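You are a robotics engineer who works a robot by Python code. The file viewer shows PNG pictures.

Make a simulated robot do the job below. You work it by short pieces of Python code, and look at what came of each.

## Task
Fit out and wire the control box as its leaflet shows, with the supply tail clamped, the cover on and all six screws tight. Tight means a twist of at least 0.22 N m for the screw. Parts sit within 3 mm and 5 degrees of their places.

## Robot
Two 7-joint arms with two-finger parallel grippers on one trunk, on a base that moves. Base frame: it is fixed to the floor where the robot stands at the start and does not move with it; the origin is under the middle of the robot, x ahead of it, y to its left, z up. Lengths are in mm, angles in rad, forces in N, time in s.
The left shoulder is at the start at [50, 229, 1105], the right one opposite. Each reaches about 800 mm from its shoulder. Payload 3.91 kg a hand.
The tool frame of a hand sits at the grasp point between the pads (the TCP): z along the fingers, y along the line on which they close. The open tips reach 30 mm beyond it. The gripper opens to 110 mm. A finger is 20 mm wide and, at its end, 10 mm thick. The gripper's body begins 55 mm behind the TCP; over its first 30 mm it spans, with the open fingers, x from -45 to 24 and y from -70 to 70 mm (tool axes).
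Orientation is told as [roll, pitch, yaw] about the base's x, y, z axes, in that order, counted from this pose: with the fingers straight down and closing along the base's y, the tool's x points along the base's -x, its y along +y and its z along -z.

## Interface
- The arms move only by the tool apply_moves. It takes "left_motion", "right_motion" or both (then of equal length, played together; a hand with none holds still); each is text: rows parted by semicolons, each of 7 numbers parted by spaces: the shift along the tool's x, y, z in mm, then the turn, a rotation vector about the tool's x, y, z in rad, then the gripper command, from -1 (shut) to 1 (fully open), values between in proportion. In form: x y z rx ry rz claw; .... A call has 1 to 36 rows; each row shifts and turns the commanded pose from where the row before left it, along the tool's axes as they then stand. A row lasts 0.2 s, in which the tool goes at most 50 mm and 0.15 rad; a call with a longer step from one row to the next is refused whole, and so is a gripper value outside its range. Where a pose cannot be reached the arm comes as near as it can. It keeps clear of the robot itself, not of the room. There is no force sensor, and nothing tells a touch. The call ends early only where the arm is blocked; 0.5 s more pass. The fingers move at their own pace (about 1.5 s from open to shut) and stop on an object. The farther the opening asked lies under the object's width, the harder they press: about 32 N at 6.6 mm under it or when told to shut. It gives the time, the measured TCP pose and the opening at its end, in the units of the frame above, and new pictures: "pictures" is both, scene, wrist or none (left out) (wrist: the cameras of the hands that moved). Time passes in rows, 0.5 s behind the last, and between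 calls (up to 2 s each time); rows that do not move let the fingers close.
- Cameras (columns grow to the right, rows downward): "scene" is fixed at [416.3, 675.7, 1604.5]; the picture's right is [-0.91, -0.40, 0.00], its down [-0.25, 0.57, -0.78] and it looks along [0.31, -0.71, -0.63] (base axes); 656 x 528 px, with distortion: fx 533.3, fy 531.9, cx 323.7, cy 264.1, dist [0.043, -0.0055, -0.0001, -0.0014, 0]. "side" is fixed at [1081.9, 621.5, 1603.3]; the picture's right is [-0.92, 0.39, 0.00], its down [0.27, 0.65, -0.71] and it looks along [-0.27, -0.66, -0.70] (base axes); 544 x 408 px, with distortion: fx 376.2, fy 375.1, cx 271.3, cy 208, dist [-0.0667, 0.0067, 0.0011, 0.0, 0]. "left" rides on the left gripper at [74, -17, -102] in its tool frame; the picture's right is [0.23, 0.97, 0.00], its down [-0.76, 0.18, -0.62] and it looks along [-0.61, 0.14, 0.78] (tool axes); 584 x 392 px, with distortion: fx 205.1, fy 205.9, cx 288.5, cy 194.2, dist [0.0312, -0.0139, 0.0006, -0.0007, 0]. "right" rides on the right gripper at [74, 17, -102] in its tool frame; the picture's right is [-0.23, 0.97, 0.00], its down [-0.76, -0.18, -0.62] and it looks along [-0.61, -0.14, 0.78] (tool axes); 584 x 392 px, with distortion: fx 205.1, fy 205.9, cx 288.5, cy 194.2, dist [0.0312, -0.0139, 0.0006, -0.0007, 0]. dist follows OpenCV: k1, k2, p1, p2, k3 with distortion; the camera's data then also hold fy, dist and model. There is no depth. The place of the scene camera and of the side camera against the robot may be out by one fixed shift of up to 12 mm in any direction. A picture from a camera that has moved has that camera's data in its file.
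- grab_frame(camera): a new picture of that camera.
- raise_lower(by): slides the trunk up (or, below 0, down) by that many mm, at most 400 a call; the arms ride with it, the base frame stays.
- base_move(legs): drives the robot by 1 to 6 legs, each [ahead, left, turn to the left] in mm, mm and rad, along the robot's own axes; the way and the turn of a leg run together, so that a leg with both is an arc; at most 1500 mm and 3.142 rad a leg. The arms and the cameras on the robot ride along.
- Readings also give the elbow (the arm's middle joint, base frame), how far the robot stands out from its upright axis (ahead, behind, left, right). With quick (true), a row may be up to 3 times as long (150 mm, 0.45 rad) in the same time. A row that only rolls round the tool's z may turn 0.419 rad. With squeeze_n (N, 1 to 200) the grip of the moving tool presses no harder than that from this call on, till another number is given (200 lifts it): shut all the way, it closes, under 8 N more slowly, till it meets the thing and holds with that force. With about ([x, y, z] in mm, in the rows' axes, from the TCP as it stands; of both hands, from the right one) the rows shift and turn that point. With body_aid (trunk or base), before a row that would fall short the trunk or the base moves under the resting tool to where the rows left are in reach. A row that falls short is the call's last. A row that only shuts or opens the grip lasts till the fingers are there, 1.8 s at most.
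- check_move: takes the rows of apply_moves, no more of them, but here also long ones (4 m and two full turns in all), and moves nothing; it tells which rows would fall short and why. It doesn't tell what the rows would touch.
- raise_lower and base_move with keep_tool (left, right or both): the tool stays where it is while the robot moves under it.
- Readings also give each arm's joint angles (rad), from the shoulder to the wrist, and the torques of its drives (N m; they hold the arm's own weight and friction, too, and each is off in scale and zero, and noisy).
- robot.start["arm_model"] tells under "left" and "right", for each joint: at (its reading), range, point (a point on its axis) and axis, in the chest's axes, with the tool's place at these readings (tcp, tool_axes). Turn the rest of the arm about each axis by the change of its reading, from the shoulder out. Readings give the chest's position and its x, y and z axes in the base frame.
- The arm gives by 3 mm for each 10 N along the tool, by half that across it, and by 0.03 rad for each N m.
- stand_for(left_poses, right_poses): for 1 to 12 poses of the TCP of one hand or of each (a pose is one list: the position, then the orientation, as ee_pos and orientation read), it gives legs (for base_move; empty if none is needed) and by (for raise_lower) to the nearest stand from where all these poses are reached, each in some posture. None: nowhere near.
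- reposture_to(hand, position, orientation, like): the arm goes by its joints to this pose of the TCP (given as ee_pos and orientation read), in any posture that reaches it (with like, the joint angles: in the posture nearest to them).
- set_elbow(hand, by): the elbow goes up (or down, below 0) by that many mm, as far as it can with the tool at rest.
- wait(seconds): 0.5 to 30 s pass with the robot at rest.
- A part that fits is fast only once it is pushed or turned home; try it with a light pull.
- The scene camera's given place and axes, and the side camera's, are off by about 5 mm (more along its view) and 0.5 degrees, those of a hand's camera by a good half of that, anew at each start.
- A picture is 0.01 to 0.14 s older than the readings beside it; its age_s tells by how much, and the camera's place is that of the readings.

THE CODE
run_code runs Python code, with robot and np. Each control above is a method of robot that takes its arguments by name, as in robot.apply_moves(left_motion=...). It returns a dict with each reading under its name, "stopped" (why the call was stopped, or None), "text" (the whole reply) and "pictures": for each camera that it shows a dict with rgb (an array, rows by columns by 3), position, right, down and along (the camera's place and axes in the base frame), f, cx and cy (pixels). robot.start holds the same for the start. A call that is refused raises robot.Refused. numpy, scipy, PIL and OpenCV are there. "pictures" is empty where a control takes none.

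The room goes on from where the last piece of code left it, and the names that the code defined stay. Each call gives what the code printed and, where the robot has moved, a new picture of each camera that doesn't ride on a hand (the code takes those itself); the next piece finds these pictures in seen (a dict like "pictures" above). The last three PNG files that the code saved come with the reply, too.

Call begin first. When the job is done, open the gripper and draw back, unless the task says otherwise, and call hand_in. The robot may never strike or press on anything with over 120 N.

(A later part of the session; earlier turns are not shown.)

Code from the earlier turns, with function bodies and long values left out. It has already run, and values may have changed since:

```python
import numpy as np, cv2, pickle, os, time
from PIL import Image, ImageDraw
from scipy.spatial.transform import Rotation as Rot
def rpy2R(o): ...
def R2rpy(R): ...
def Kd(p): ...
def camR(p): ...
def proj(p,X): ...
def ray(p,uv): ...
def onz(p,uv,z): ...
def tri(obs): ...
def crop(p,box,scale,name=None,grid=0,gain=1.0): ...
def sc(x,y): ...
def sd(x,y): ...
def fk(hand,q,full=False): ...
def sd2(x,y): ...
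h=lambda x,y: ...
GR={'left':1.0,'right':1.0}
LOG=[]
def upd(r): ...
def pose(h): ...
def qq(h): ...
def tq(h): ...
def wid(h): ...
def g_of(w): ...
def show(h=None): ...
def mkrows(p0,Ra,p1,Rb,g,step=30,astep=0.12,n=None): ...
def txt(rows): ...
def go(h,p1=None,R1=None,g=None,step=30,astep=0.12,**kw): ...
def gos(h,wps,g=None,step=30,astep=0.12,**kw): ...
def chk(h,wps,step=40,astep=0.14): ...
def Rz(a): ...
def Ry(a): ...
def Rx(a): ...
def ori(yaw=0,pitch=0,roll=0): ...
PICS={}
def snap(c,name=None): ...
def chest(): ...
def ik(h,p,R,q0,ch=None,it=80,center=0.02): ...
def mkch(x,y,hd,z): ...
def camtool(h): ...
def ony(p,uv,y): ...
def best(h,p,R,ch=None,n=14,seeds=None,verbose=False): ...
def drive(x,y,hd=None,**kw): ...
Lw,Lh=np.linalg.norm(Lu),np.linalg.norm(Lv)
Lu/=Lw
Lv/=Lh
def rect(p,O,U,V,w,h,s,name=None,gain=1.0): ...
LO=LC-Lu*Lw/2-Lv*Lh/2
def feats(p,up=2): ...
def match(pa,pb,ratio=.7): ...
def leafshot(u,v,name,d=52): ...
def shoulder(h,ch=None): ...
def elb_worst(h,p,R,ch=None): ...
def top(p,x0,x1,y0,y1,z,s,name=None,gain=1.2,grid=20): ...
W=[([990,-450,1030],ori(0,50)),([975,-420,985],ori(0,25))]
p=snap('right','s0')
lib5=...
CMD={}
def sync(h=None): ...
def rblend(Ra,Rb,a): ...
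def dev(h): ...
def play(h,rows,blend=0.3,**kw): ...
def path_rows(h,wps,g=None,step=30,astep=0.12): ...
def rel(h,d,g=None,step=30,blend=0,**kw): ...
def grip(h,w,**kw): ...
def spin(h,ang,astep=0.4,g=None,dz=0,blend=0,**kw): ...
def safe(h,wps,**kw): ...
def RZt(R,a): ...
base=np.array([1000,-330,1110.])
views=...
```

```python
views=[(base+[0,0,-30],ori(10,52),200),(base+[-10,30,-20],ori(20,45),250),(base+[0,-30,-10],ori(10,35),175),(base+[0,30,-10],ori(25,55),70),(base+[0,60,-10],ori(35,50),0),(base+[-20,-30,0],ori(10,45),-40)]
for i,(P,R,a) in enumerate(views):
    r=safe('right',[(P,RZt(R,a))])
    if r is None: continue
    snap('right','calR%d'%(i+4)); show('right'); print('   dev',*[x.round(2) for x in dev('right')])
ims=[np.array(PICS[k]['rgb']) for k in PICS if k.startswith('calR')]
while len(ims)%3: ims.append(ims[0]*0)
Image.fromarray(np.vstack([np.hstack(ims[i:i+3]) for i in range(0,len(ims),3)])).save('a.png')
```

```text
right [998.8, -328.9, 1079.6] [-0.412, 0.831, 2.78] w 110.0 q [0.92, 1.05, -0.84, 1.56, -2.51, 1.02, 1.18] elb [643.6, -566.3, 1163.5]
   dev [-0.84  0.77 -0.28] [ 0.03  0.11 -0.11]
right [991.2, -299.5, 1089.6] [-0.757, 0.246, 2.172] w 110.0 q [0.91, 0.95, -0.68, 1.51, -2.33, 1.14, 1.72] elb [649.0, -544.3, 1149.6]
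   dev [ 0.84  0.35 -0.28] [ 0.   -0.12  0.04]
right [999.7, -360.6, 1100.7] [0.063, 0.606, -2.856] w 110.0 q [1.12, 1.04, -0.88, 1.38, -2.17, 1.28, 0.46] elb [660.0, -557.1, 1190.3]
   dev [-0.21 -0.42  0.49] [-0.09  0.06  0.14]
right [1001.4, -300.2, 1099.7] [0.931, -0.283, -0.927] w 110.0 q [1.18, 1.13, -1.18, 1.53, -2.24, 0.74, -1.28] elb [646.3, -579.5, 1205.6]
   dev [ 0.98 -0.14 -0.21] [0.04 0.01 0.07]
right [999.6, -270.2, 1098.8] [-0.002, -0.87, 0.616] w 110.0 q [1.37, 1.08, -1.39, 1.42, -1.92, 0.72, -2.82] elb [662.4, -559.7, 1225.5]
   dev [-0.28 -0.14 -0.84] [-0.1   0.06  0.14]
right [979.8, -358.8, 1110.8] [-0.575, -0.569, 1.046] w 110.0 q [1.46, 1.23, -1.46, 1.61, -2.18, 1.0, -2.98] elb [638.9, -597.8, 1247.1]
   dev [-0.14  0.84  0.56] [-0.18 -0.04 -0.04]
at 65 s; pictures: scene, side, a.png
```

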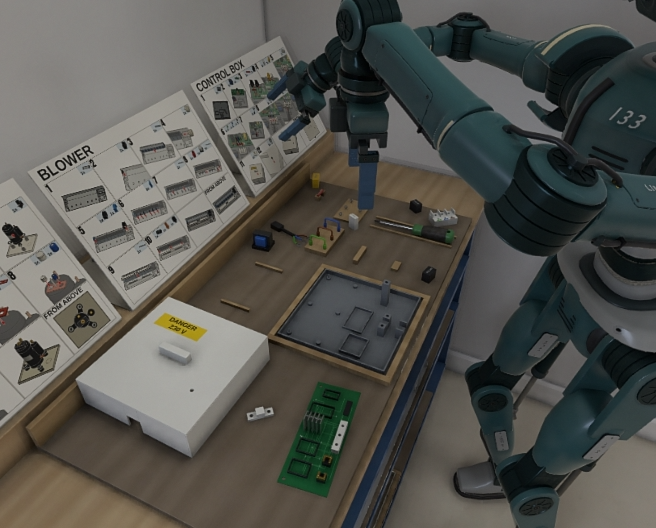

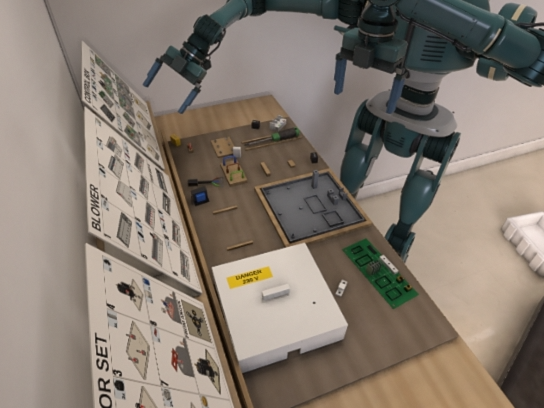

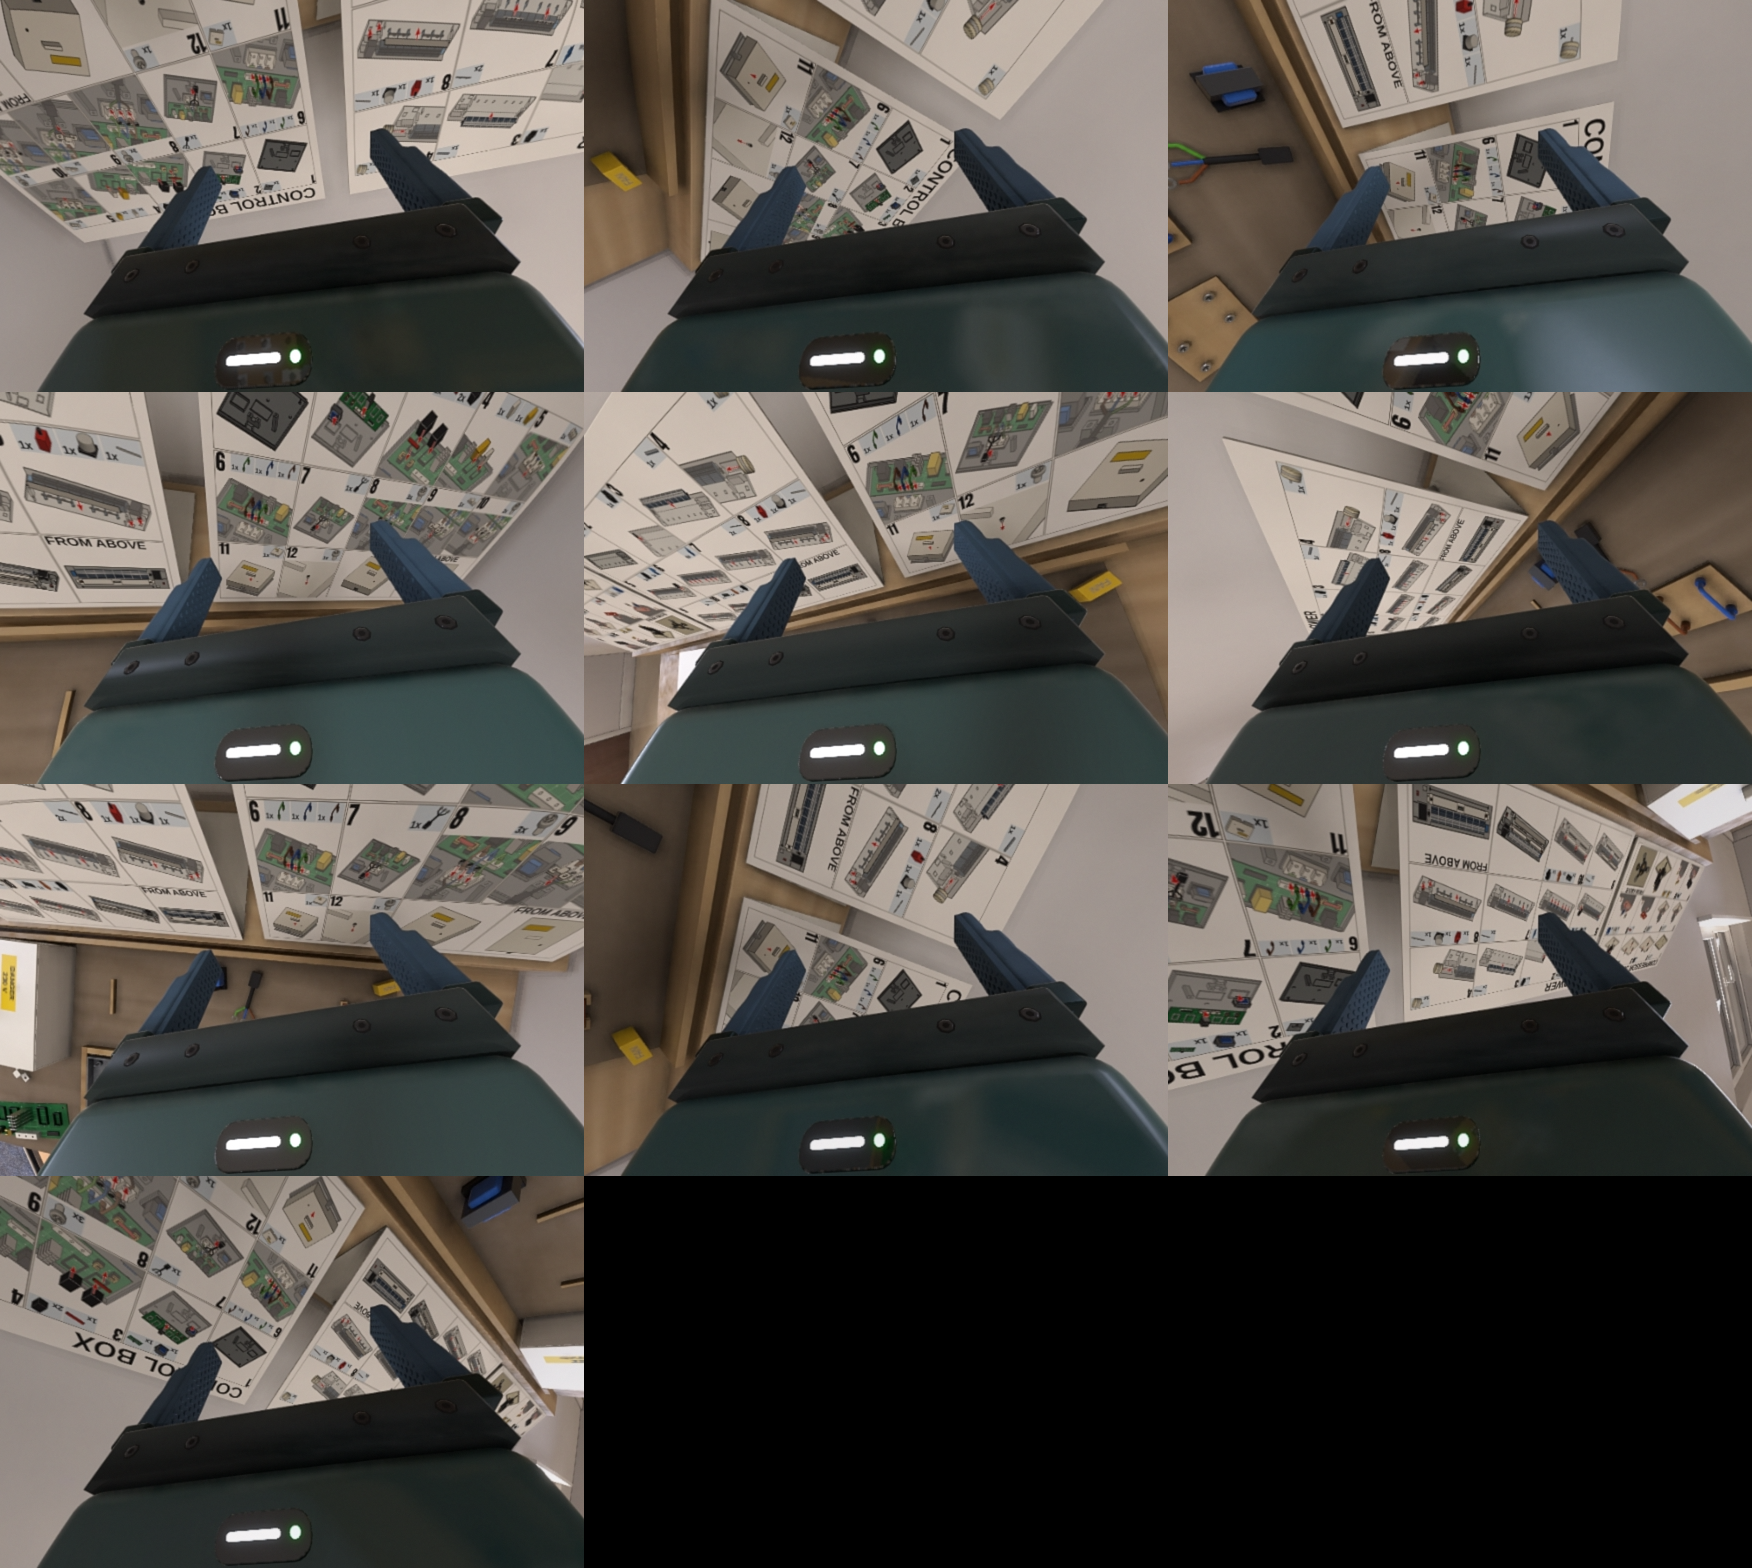

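```python
from scipy.optimize import least_squares
import scipy.sparse as sp
for k in ['leaf0','calR1','calR3','calR5']:
    p=PICS[k]; print(k,(p['Rt'].T@(p['position']-p['tcp'])).round(2),Rot.from_matrix(p['Rt'].T@camR(p)).as_rotvec().round(4))
def gmask(h):
    m=np.ones((392,584),np.uint8)*255
    P=np.array([(0,392),(0,330),(80,310),(130,245),(172,188),(200,160),(228,175),(208,240),(395,205),(365,155),(365,124),(392,124),(425,142),(505,210),(584,330),(584,392)])
    if h=='left': P=np.c_[583-P[:,0],P[:,1]]
    cv2.fillPoly(m,[P.astype(np.int32)],0); return cv2.erode(m,np.ones((9,9),np.uint8),borderValue=0)
def tracks(names,O,U,V,w,hh,s=2.0,win=14,srch=14):
    G=[];Mk=[];Q=[]
    for n in names:
        p=PICS[n]; g=cv2.cvtColor(rect(p,O,U,V,w,hh,s),cv2.COLOR_RGB2GRAY).astype(np.float32)
        pm=dict(p); pm['rgb']=np.dstack([gmask(p['cam'])]*3); m=rect(pm,O,U,V,w,hh,s)[:,:,0]>250
        G.append(cv2.GaussianBlur(g,(0,0),1.0)); Mk.append(cv2.erode(m.astype(np.uint8),np.ones((2*win+5,2*win+5),np.uint8),borderValue=0))
    T=[];used=np.ones_like(Mk[0])
    for i,n in enumerate(names):
        c=cv2.goodFeaturesToTrack(G[i],120,0.05,22,mask=(Mk[i]*used),blockSize=11)
        if c is None: continue
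        for x,y in c.reshape(-1,2).astype(int):
            if min(x,y)<win+srch+2 or x>G[i].shape[1]-win-srch-3 or y>G[i].shape[0]-win-srch-3: continue
            t=G[i][y-win:y+win+1,x-win:x+win+1]; ob=[]
            for j,m in enumerate(names):
                if not Mk[j][y,x]: continue
                sub=G[j][y-win-srch:y+win+srch+1,x-win-srch:x+win+srch+1]
                r=cv2.matchTemplate(sub,t,cv2.TM_CCOEFF_NORMED); _,mx,_,(a,b)=cv2.minMaxLoc(r)
                if mx<0.9 or not(0<a<2*srch and 0<b<2*srch): continue
                da=.5*(r[b,a-1]-r[b,a+1])/(r[b,a-1]-2*r[b,a]+r[b,a+1]); db=.5*(r[b-1,a]-r[b+1,a])/(r[b-1,a]-2*r[b,a]+r[b+1,a])
                X=np.array(O)+np.array(U)*(x+a-srch+da+.5)/s+np.array(V)*(y+b-srch+db+.5)/s
                ob.append((m,proj(PICS[m],X)[0]))
            if len(ob)>=3:
                T.append((np.array(O)+np.array(U)*(x+.5)/s+np.array(V)*(y+.5)/s,ob)); cv2.circle(used,(int(x),int(y)),22,0,-1)
    return T
def projc(p,Xc):
    K,d=Kd(p); x=Xc[:,0]/Xc[:,2]; y=Xc[:,1]/Xc[:,2]; r2=x*x+y*y
    k=1+d[0]*r2+d[1]*r2*r2
    return np.stack([K[0,0]*(x*k+2*d[2]*x*y+d[3]*(r2+2*x*x))+K[0,2],K[1,1]*(y*k+d[2]*(r2+2*y*y)+2*d[3]*x*y)+K[1,2]],1)
def BA(names,T,sp_=0.6,sr=0.002):
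    idx={n:i for i,n in enumerate(names)}; nv=len(names); npt=len(T)
    vi=np.array([idx[m] for X,ob in T for m,uv in ob]); pi=np.array([k for k,(X,ob) in enumerate(T) for _ in ob]); UV=np.array([uv for X,ob in T for m,uv in ob])
    p0=PICS[names[0]]
    t0=np.mean([PICS[n]['Rt'].T@(PICS[n]['position']-PICS[n]['tcp']) for n in names],0); Rc0=Rot.from_matrix([PICS[n]['Rt'].T@camR(PICS[n]) for n in names]).mean().as_matrix()
    TP=np.array([PICS[n]['tcp'] for n in names]); TR=np.array([PICS[n]['Rt'] for n in names])
    def f(x):
        tc=t0+x[:3]; Rc=Rc0@Rot.from_rotvec(x[3:6]/200).as_matrix(); v=x[6:6+6*nv].reshape(nv,6); X=x[6+6*nv:].reshape(npt,3)
        Rt=Rot.from_rotvec(v[:,3:]/200).as_matrix()@TR; Cp=TP+v[:,:3]+Rt@tc; CR=Rt@Rc
        Xc=np.einsum('ni,nij->nj',X[pi]-Cp[vi],CR[vi])
        e=(projc(p0,Xc)-UV)/0.3
        e=e/np.sqrt(np.sqrt(1+(e**2).sum(1)/4))[:,None]
        return np.r_[e.ravel(),(v[:,:3]/sp_).ravel(),(v[:,3:]/200/sr).ravel(),x[:3]/3,x[3:6]/200/0.006]
    x0=np.r_[np.zeros(6+6*nv),np.array([X for X,_ in T]).ravel()]
    S=sp.lil_matrix((len(f(x0)),len(x0)),dtype=int); no=len(vi)
    for k in range(no):
        S[2*k:2*k+2,:6]=1; S[2*k:2*k+2,6+6*vi[k]:12+6*vi[k]]=1; S[2*k:2*k+2,6+6*nv+3*pi[k]:9+6*nv+3*pi[k]]=1
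    for i in range(nv):
        S[2*no+3*i:2*no+3*i+3,6+6*i:9+6*i]=1; S[2*no+3*nv+3*i:2*no+3*nv+3*i+3,9+6*i:12+6*i]=1
    S[2*no+6*nv:,:6]=1
    from scipy.optimize._numdiff import approx_derivative,group_columns
    S=S.tocsr(); grp=group_columns(S); x=x0
    for it in range(12):
        J=approx_derivative(f,x,sparsity=(S,grp),abs_step=1e-4,method='2-point'); r=f(x)
        H=(J.T@J).toarray()+1e-6*np.eye(len(x)); dx=-np.linalg.solve(H,J.T@r); x=x+dx
    cov=np.linalg.inv(H)[:6,:6]; v=x[6:6+6*nv].reshape(nv,6)
    print('obs',no,'rms px',0.3*np.sqrt((r[:2*no]**2).mean()),'dt',x[:3].round(2),'drot deg',np.degrees(x[3:6]/200).round(3),'sd',np.sqrt(np.diag(cov)).round(2))
    print('view pos sd',v[:,:3].std(0).round(2),'rot sd',(v[:,3:]/200).std(0).round(4))
    return t0+x[:3],Rc0@Rot.from_rotvec(x[3:6]/200).as_matrix(),v,x[6+6*nv:].reshape(npt,3)
names=[k for k in PICS if PICS[k]['cam']=='right']
t=time.time()
T=tracks(names,LO-Lu*300,Lu,Lv,Lw+300,Lh); print(len(T),time.time()-t)
tcR,RcR,vv,XP=BA(names,T); print(tcR,time.time()-t)
print(np.c_[vv[:,:3],np.degrees(vv[:,3:]/200)].round(2))
```

```text
leaf0 [  73.72   18.78 -103.91] [-0.481  -0.6021  1.7227]
calR1 [  74.49   19.17 -101.56] [-0.477  -0.6045  1.7225]
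calR3 [  71.88   16.31 -102.12] [-0.4785 -0.606   1.7228]
calR5 [  71.3    17.08 -101.43] [-0.479  -0.6008  1.7245]
482 16.467612743377686
obs 3397 rms px 0.3025985951915246 dt [-2.19 -1.96  0.73] drot deg [0.03  0.063 0.019] sd [0.21 0.19 0.65 0.12 0.17 0.18]
view pos sd [0.65 0.49 0.53] rot sd [0.0023 0.0009 0.0018]
[  71.2405503    16.45792867 -100.89682815] 20.46475100517273
[[-1.   -0.07  0.67  0.04 -0.06 -0.  ]
 [ 0.32 -0.19 -1.14  0.1   0.02 -0.19]
 [-0.05  1.09  0.76  0.11  0.02  0.03]
 [-0.69  0.58 -0.17  0.04  0.01  0.03]
 [ 0.21 -0.61 -0.7   0.08  0.01  0.02]
 [-0.27  0.37  0.21  0.08  0.01  0.04]
 [ 1.22 -0.14 -0.47  0.01  0.03 -0.14]
 [ 1.19  0.62  0.13  0.02 -0.05 -0.02]
 [ 0.4  -0.09  0.84  0.06 -0.05  0.03]
 [-0.55  0.34  0.36  0.09 -0.02  0.01]
 [ 0.01 -0.87 -0.21  0.    0.15 -0.11]
 [ 0.71 -0.55 -0.52  0.03  0.   -0.1 ]
 [-0.    0.46 -0.05 -0.11  0.03 -0.05]
 [ 0.59 -0.01  0.02 -0.43 -0.09  0.32]
 [-1.08 -0.03 -0.48 -0.13  0.08  0.08]
 [ 0.61  0.11  0.69 -0.21 -0.06  0.01]
 [-0.77  0.38  0.42 -0.19 -0.01  0.13]
 [-0.12  0.01 -0.27  0.07 -0.01  0.  ]
 [-0.58 -0.05  0.27  0.12  0.07 -0.08]
 [ 0.37 -0.33  0.31  0.09 -0.02 -0.09]
 [-0.51 -0.96 -0.64  0.07 -0.   -0.01]]
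at 65 s; pictures: none, as the robot has not moved
```

```python
CAL={'right':(tcR,RcR)}
def setcam(p,tcp=None,Rt=None):
    h=p['cam']
    if h in CAL:
        tcp=p['tcp'] if tcp is None else tcp; Rt=p['Rt'] if Rt is None else Rt
        tc,Rc=CAL[h]; p['position']=tcp+Rt@tc; M=Rt@Rc; p['right'],p['down'],p['along']=M[:,0],M[:,1],M[:,2]
    return p
def snap(c,name=None,n=1):
    r=robot.grab_frame(camera=c); p=dict(r['pictures'][c]); p['cam']=c
    if n>1:
        a=[p['rgb'].astype(float)]+[robot.grab_frame(camera=c)['pictures'][c]['rgb'].astype(float) for _ in range(n-1)]
        p['rgb']=np.clip(np.mean(a,0)+.5,0,255).astype(np.uint8)
    if c in('left','right'):
        pm,Rm=pose(c); p['meas']=(pm,Rm); p['cmd']=(CMD[c][0].copy(),CMD[c][1].copy()); p['raw']=(p['position'].copy(),camR(p))
        d,a=dev(c)
        if np.linalg.norm(d)<2 and np.linalg.norm(a)<0.6: p['tcp'],p['Rt']=(pm+CMD[c][0])/2,rblend(Rm,CMD[c][1],.5)
        else: p['tcp'],p['Rt']=pm,Rm
        p['q']=qq(c); p['w']=wid(c); setcam(p)
    if name: PICS[name]=p; pickle.dump(p,open('pk/'+name+'.pk','wb'))
    return p
def toolcam(p):
    q=dict(p); return setcam(q,np.zeros(3),np.eye(3))
def overlay(p,box,scale,lines,name=None,gain=1.2,grid=0,pts=()):
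    im=crop(p,box,scale,None,grid,gain); d=ImageDraw.Draw(im)
    for L in lines:
        col=(0,255,0)
        if isinstance(L,tuple): L,col=L
        uv=(proj(p,L)-box[:2]+.5)*scale; d.line([tuple(a) for a in uv],fill=col,width=1)
    for X in pts:
        u,v=(proj(p,X)[0]-box[:2]+.5)*scale; d.line([u-5,v,u+5,v],fill=(255,0,255)); d.line([u,v-5,u,v+5],fill=(255,0,255))
    if name: im.save(name)
    return im
def fingers(w,zt=30):
    L=[]
    for s in(1,-1):
        y=s*w/2; L.append(np.array([[10,y,-10],[10,y,zt],[-10,y,zt],[-10,y,-10]])); L.append(np.array([[10,y,zt],[10,y+s*10,zt],[10,y+s*10,10]]))
    return L
go('right',[960,-330,1080],ori(10,40))
ims=[]
for w in (110,60,20,0):
    grip('right',w); p=snap('right','fR%d'%w); print(wid('right'))
    ims.append(np.array(overlay(toolcam(p),(170,100,440,230),5,fingers(wid('right')),gain=1.5,grid=20)))
Image.fromarray(np.vstack(ims[:2])).save('a.png');Image.fromarray(np.vstack(ims[2:])).save('b.png')
```

```text
110.0
59.8
19.9
0.0
at 70 s; pictures: scene, side, a.png, b.png
```

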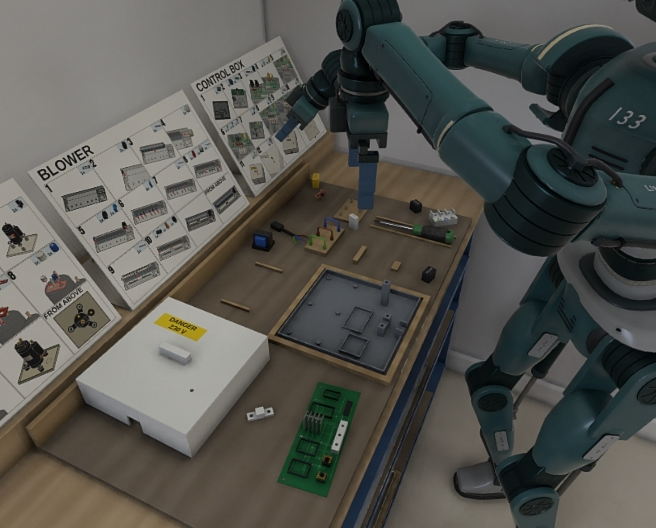

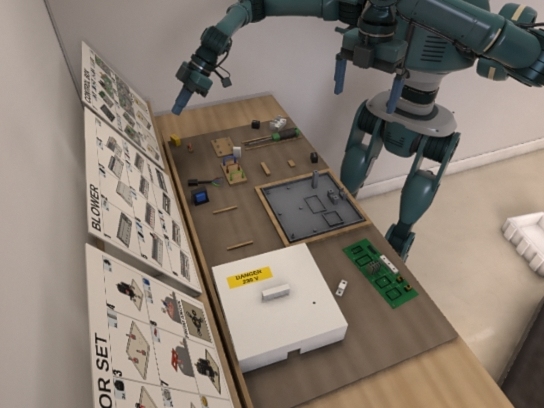

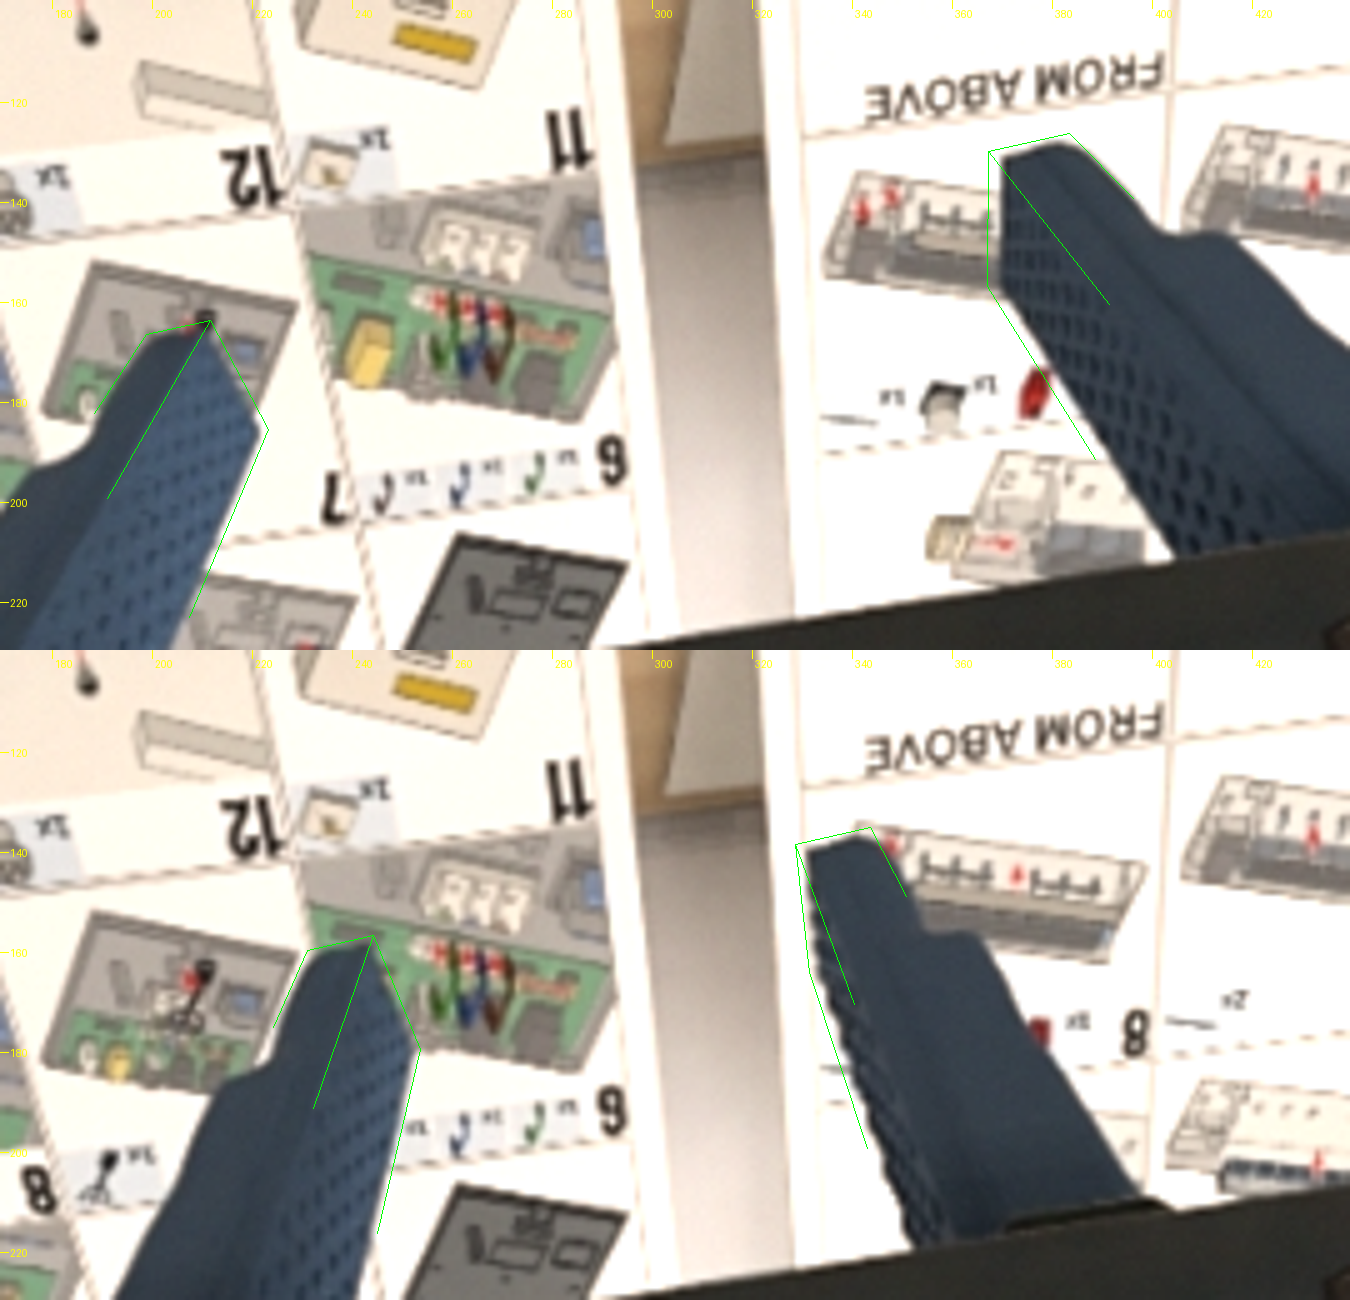

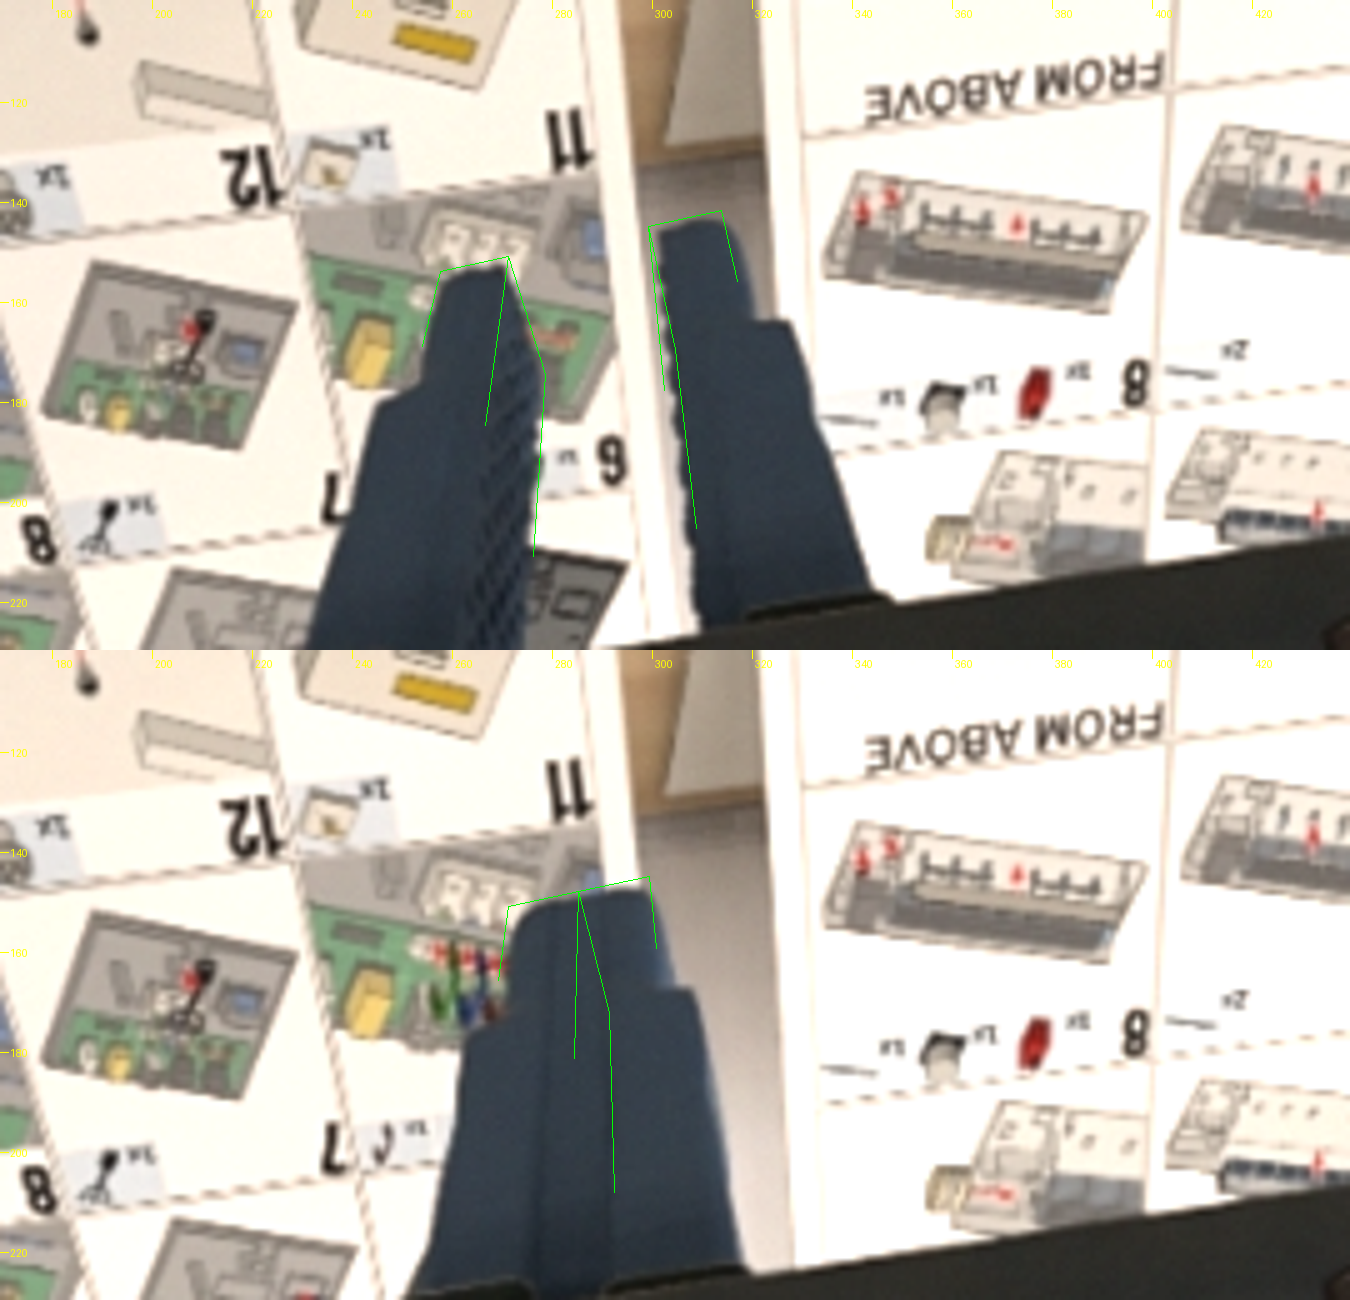

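```python
r=upd(robot.raise_lower(by=-70)); sync(); 
grip('right',110)
def view(h,P,R,name):
    if h=='right':
        e=elb_worst(h,P,R)
        if e[1]<-650: print('elbow risk',e); return
    if safe(h,[(P,R)]) is None: return
    show(h); return snap(h,name)
view('right',[940,-450,950],ori(0,10),'s1')
view('right',[860,-430,950],ori(0,5),'s2')
view('right',[870,-270,950],ori(0,5),'s3')
view('right',[950,-250,950],ori(0,10),'s4')
top(PICS['s2'],760,900,-540,-320,848,7,'a.png')
top(PICS['s3'],780,940,-360,-160,848,7,'b.png')
top(PICS['s4'],870,1020,-340,-140,848,7,'c.png');
```

```text
right [939.0, -448.3, 949.8] [-0.001, -0.179, 0.002] w 109.4 q [1.36, 1.2, -1.43, 1.28, -1.73, 1.34, -2.57] elb [643.5, -591.6, 1160.3]
right [860.8, -430.1, 950.3] [-0.003, -0.09, -0.004] w 109.4 q [1.33, 1.33, -1.43, 1.61, -1.7, 1.43, -2.37] elb [615.5, -620.3, 1168.3]
right [873.2, -269.0, 949.0] [-0.005, -0.088, -0.005] w 109.4 q [1.36, 0.91, -1.43, 1.45, -1.77, 1.5, -2.11] elb [686.1, -511.9, 1151.2]
right [950.0, -250.3, 949.2] [-0.001, -0.169, 0.006] w 109.4 q [1.4, 0.72, -1.43, 1.06, -1.83, 1.42, -2.31] elb [697.9, -455.6, 1151.4]
at 78 s; pictures: scene, side, a.png, b.png, c.png
```

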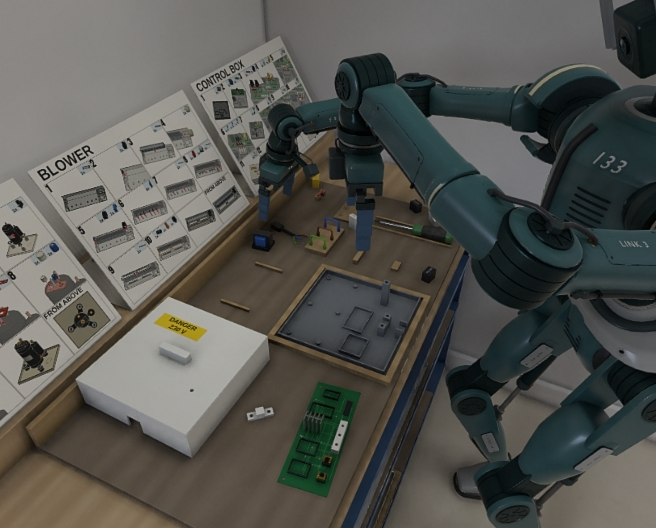

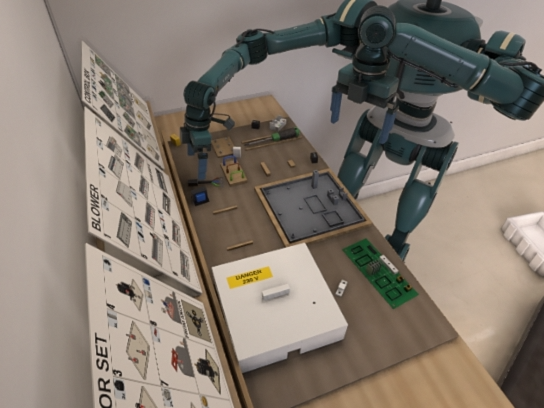

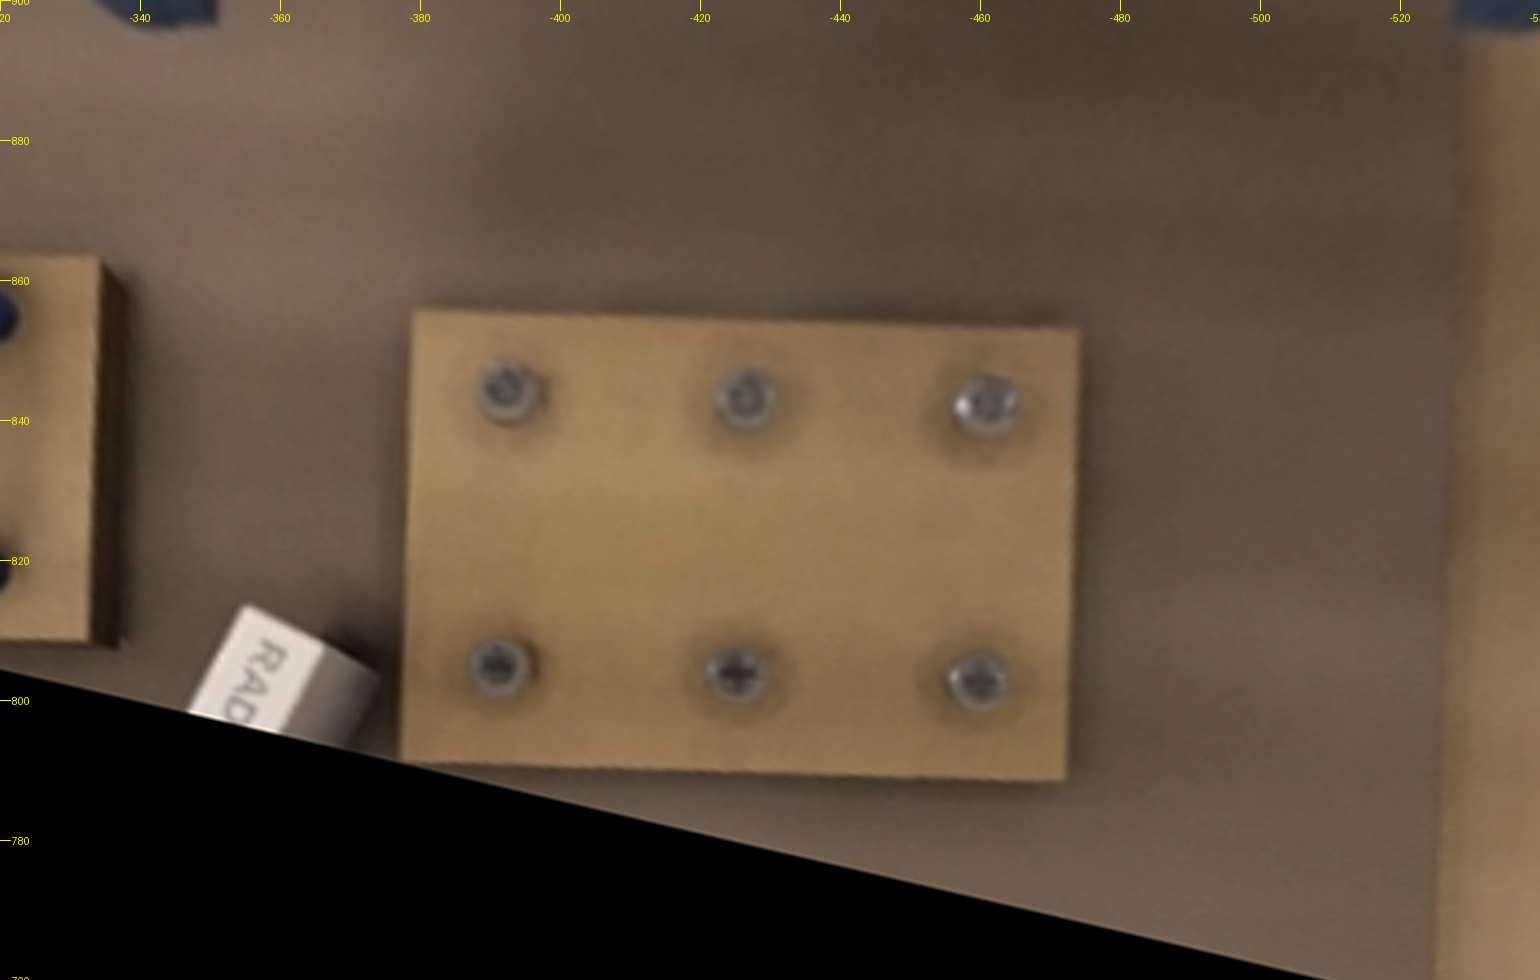

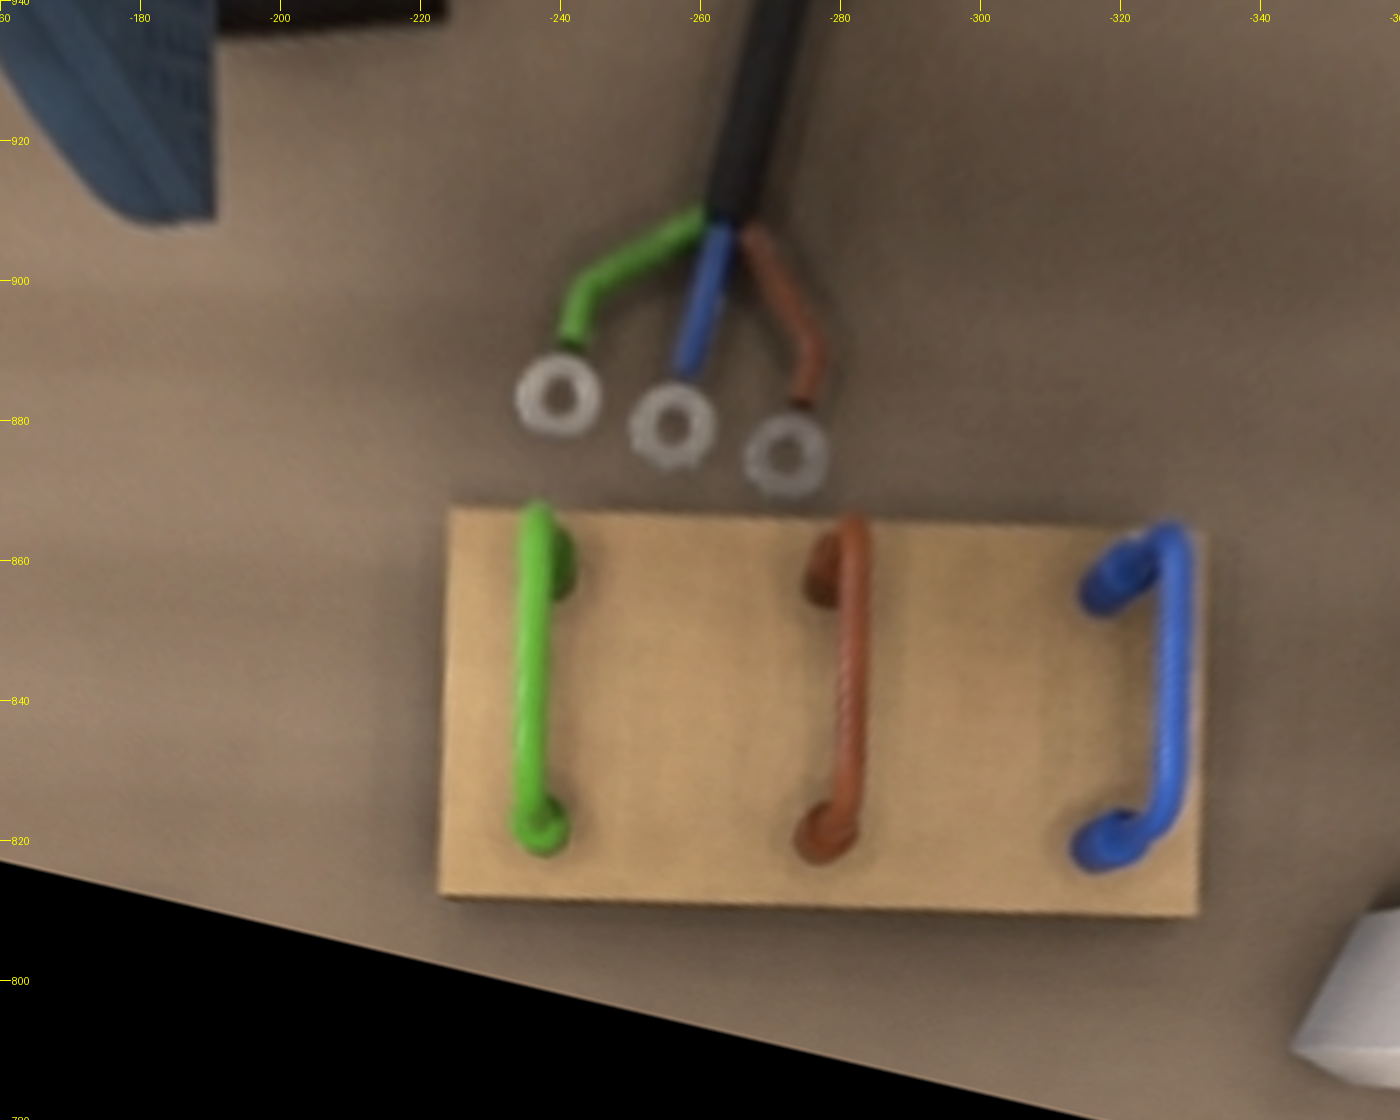

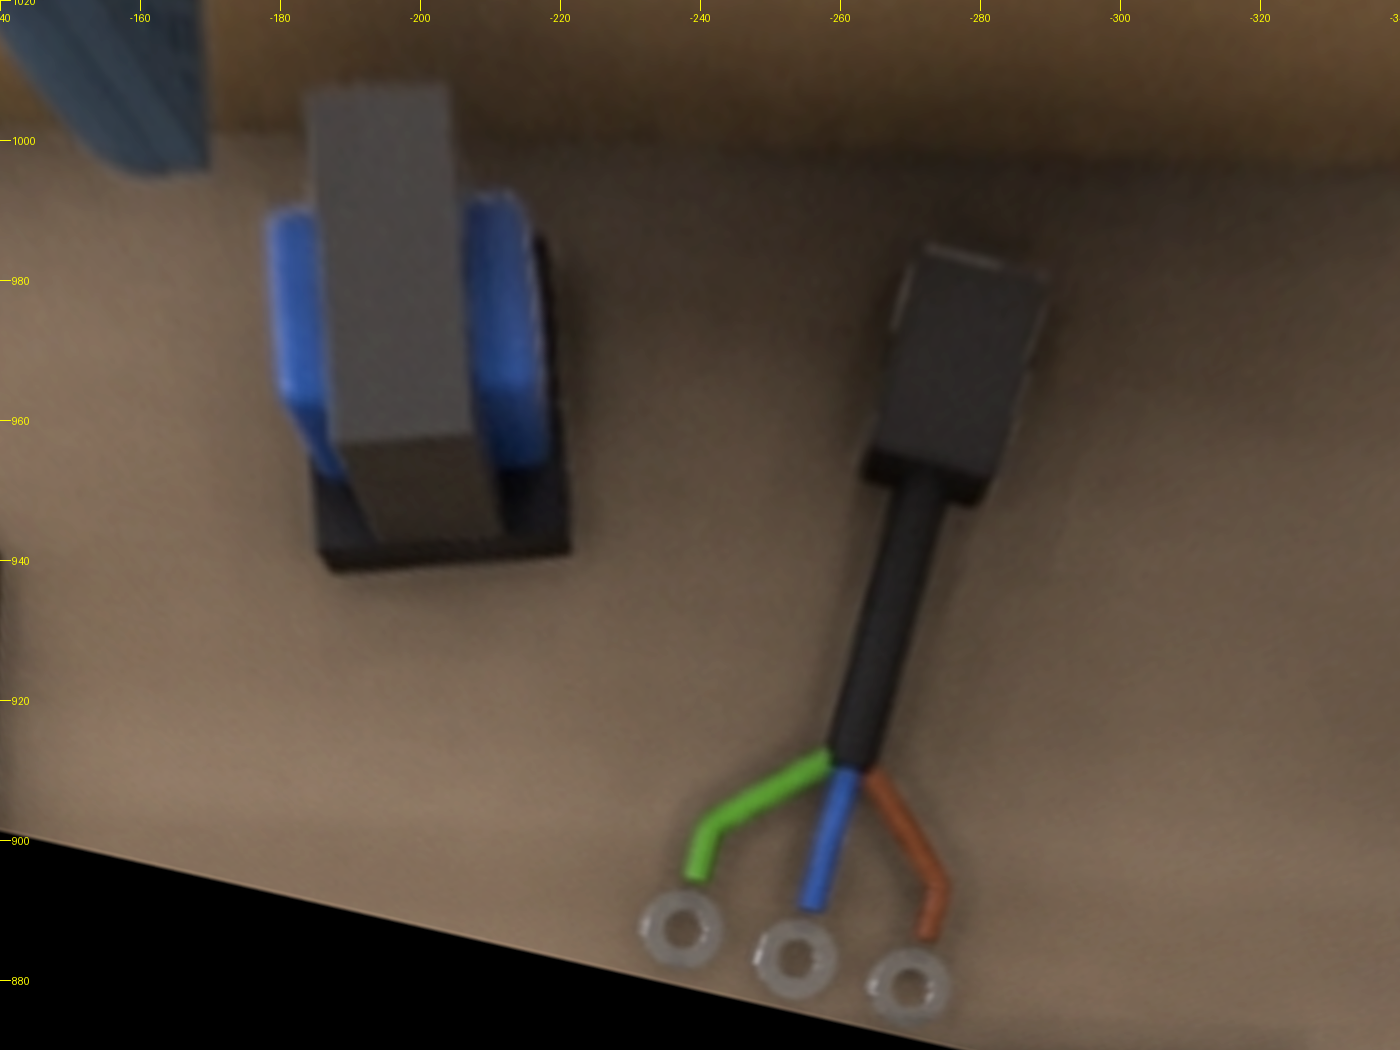

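```python
safe('left',[([620,260,1020],ori(30))]); show('left')
view('right',[880,-200,990],ori(0,5),'s5')
view('right',[790,-60,960],ori(0,0),'b1')
view('right',[710,-60,960],ori(0,0),'b2')
view('right',[630,-60,960],ori(0,0),'b3')
top(PICS['b1'],680,830,-190,90,845,5.5,'a.png')
top(PICS['b2'],600,750,-190,90,845,5.5,'b.png')
top(PICS['b3'],530,680,-190,90,845,5.5,'c.png');
```

```text
left [618.1, 262.2, 1019.1] [-0.001, 0.002, 0.517] w 110.0 q [1.64, 0.69, -1.63, 1.31, -1.51, 1.57, -2.49] elb [320.6, 279.1, 1208.8]
right [880.6, -201.4, 991.3] [0.001, -0.095, -0.005] w 109.4 q [1.45, 0.72, -1.39, 1.31, -1.77, 1.6, -2.07] elb [701.4, -454.1, 1161.1]
right [789.9, -59.8, 961.6] [-0.001, 0.004, -0.007] w 109.4 q [1.41, 0.36, -1.41, 1.21, -1.74, 1.61, -1.81] elb [700.0, -347.1, 1142.0]
right [712.0, -59.1, 960.1] [0.002, 0.0, 0.005] w 109.4 q [1.38, 0.41, -1.42, 1.54, -1.75, 1.64, -1.55] elb [702.0, -357.8, 1135.7]
right [628.7, -59.1, 959.8] [0.002, 0.0, 0.003] w 109.4 q [1.35, 0.38, -1.44, 1.77, -1.76, 1.66, -1.28] elb [698.1, -350.7, 1123.7]
at 85 s; pictures: scene, side, a.png, b.png, c.png
```

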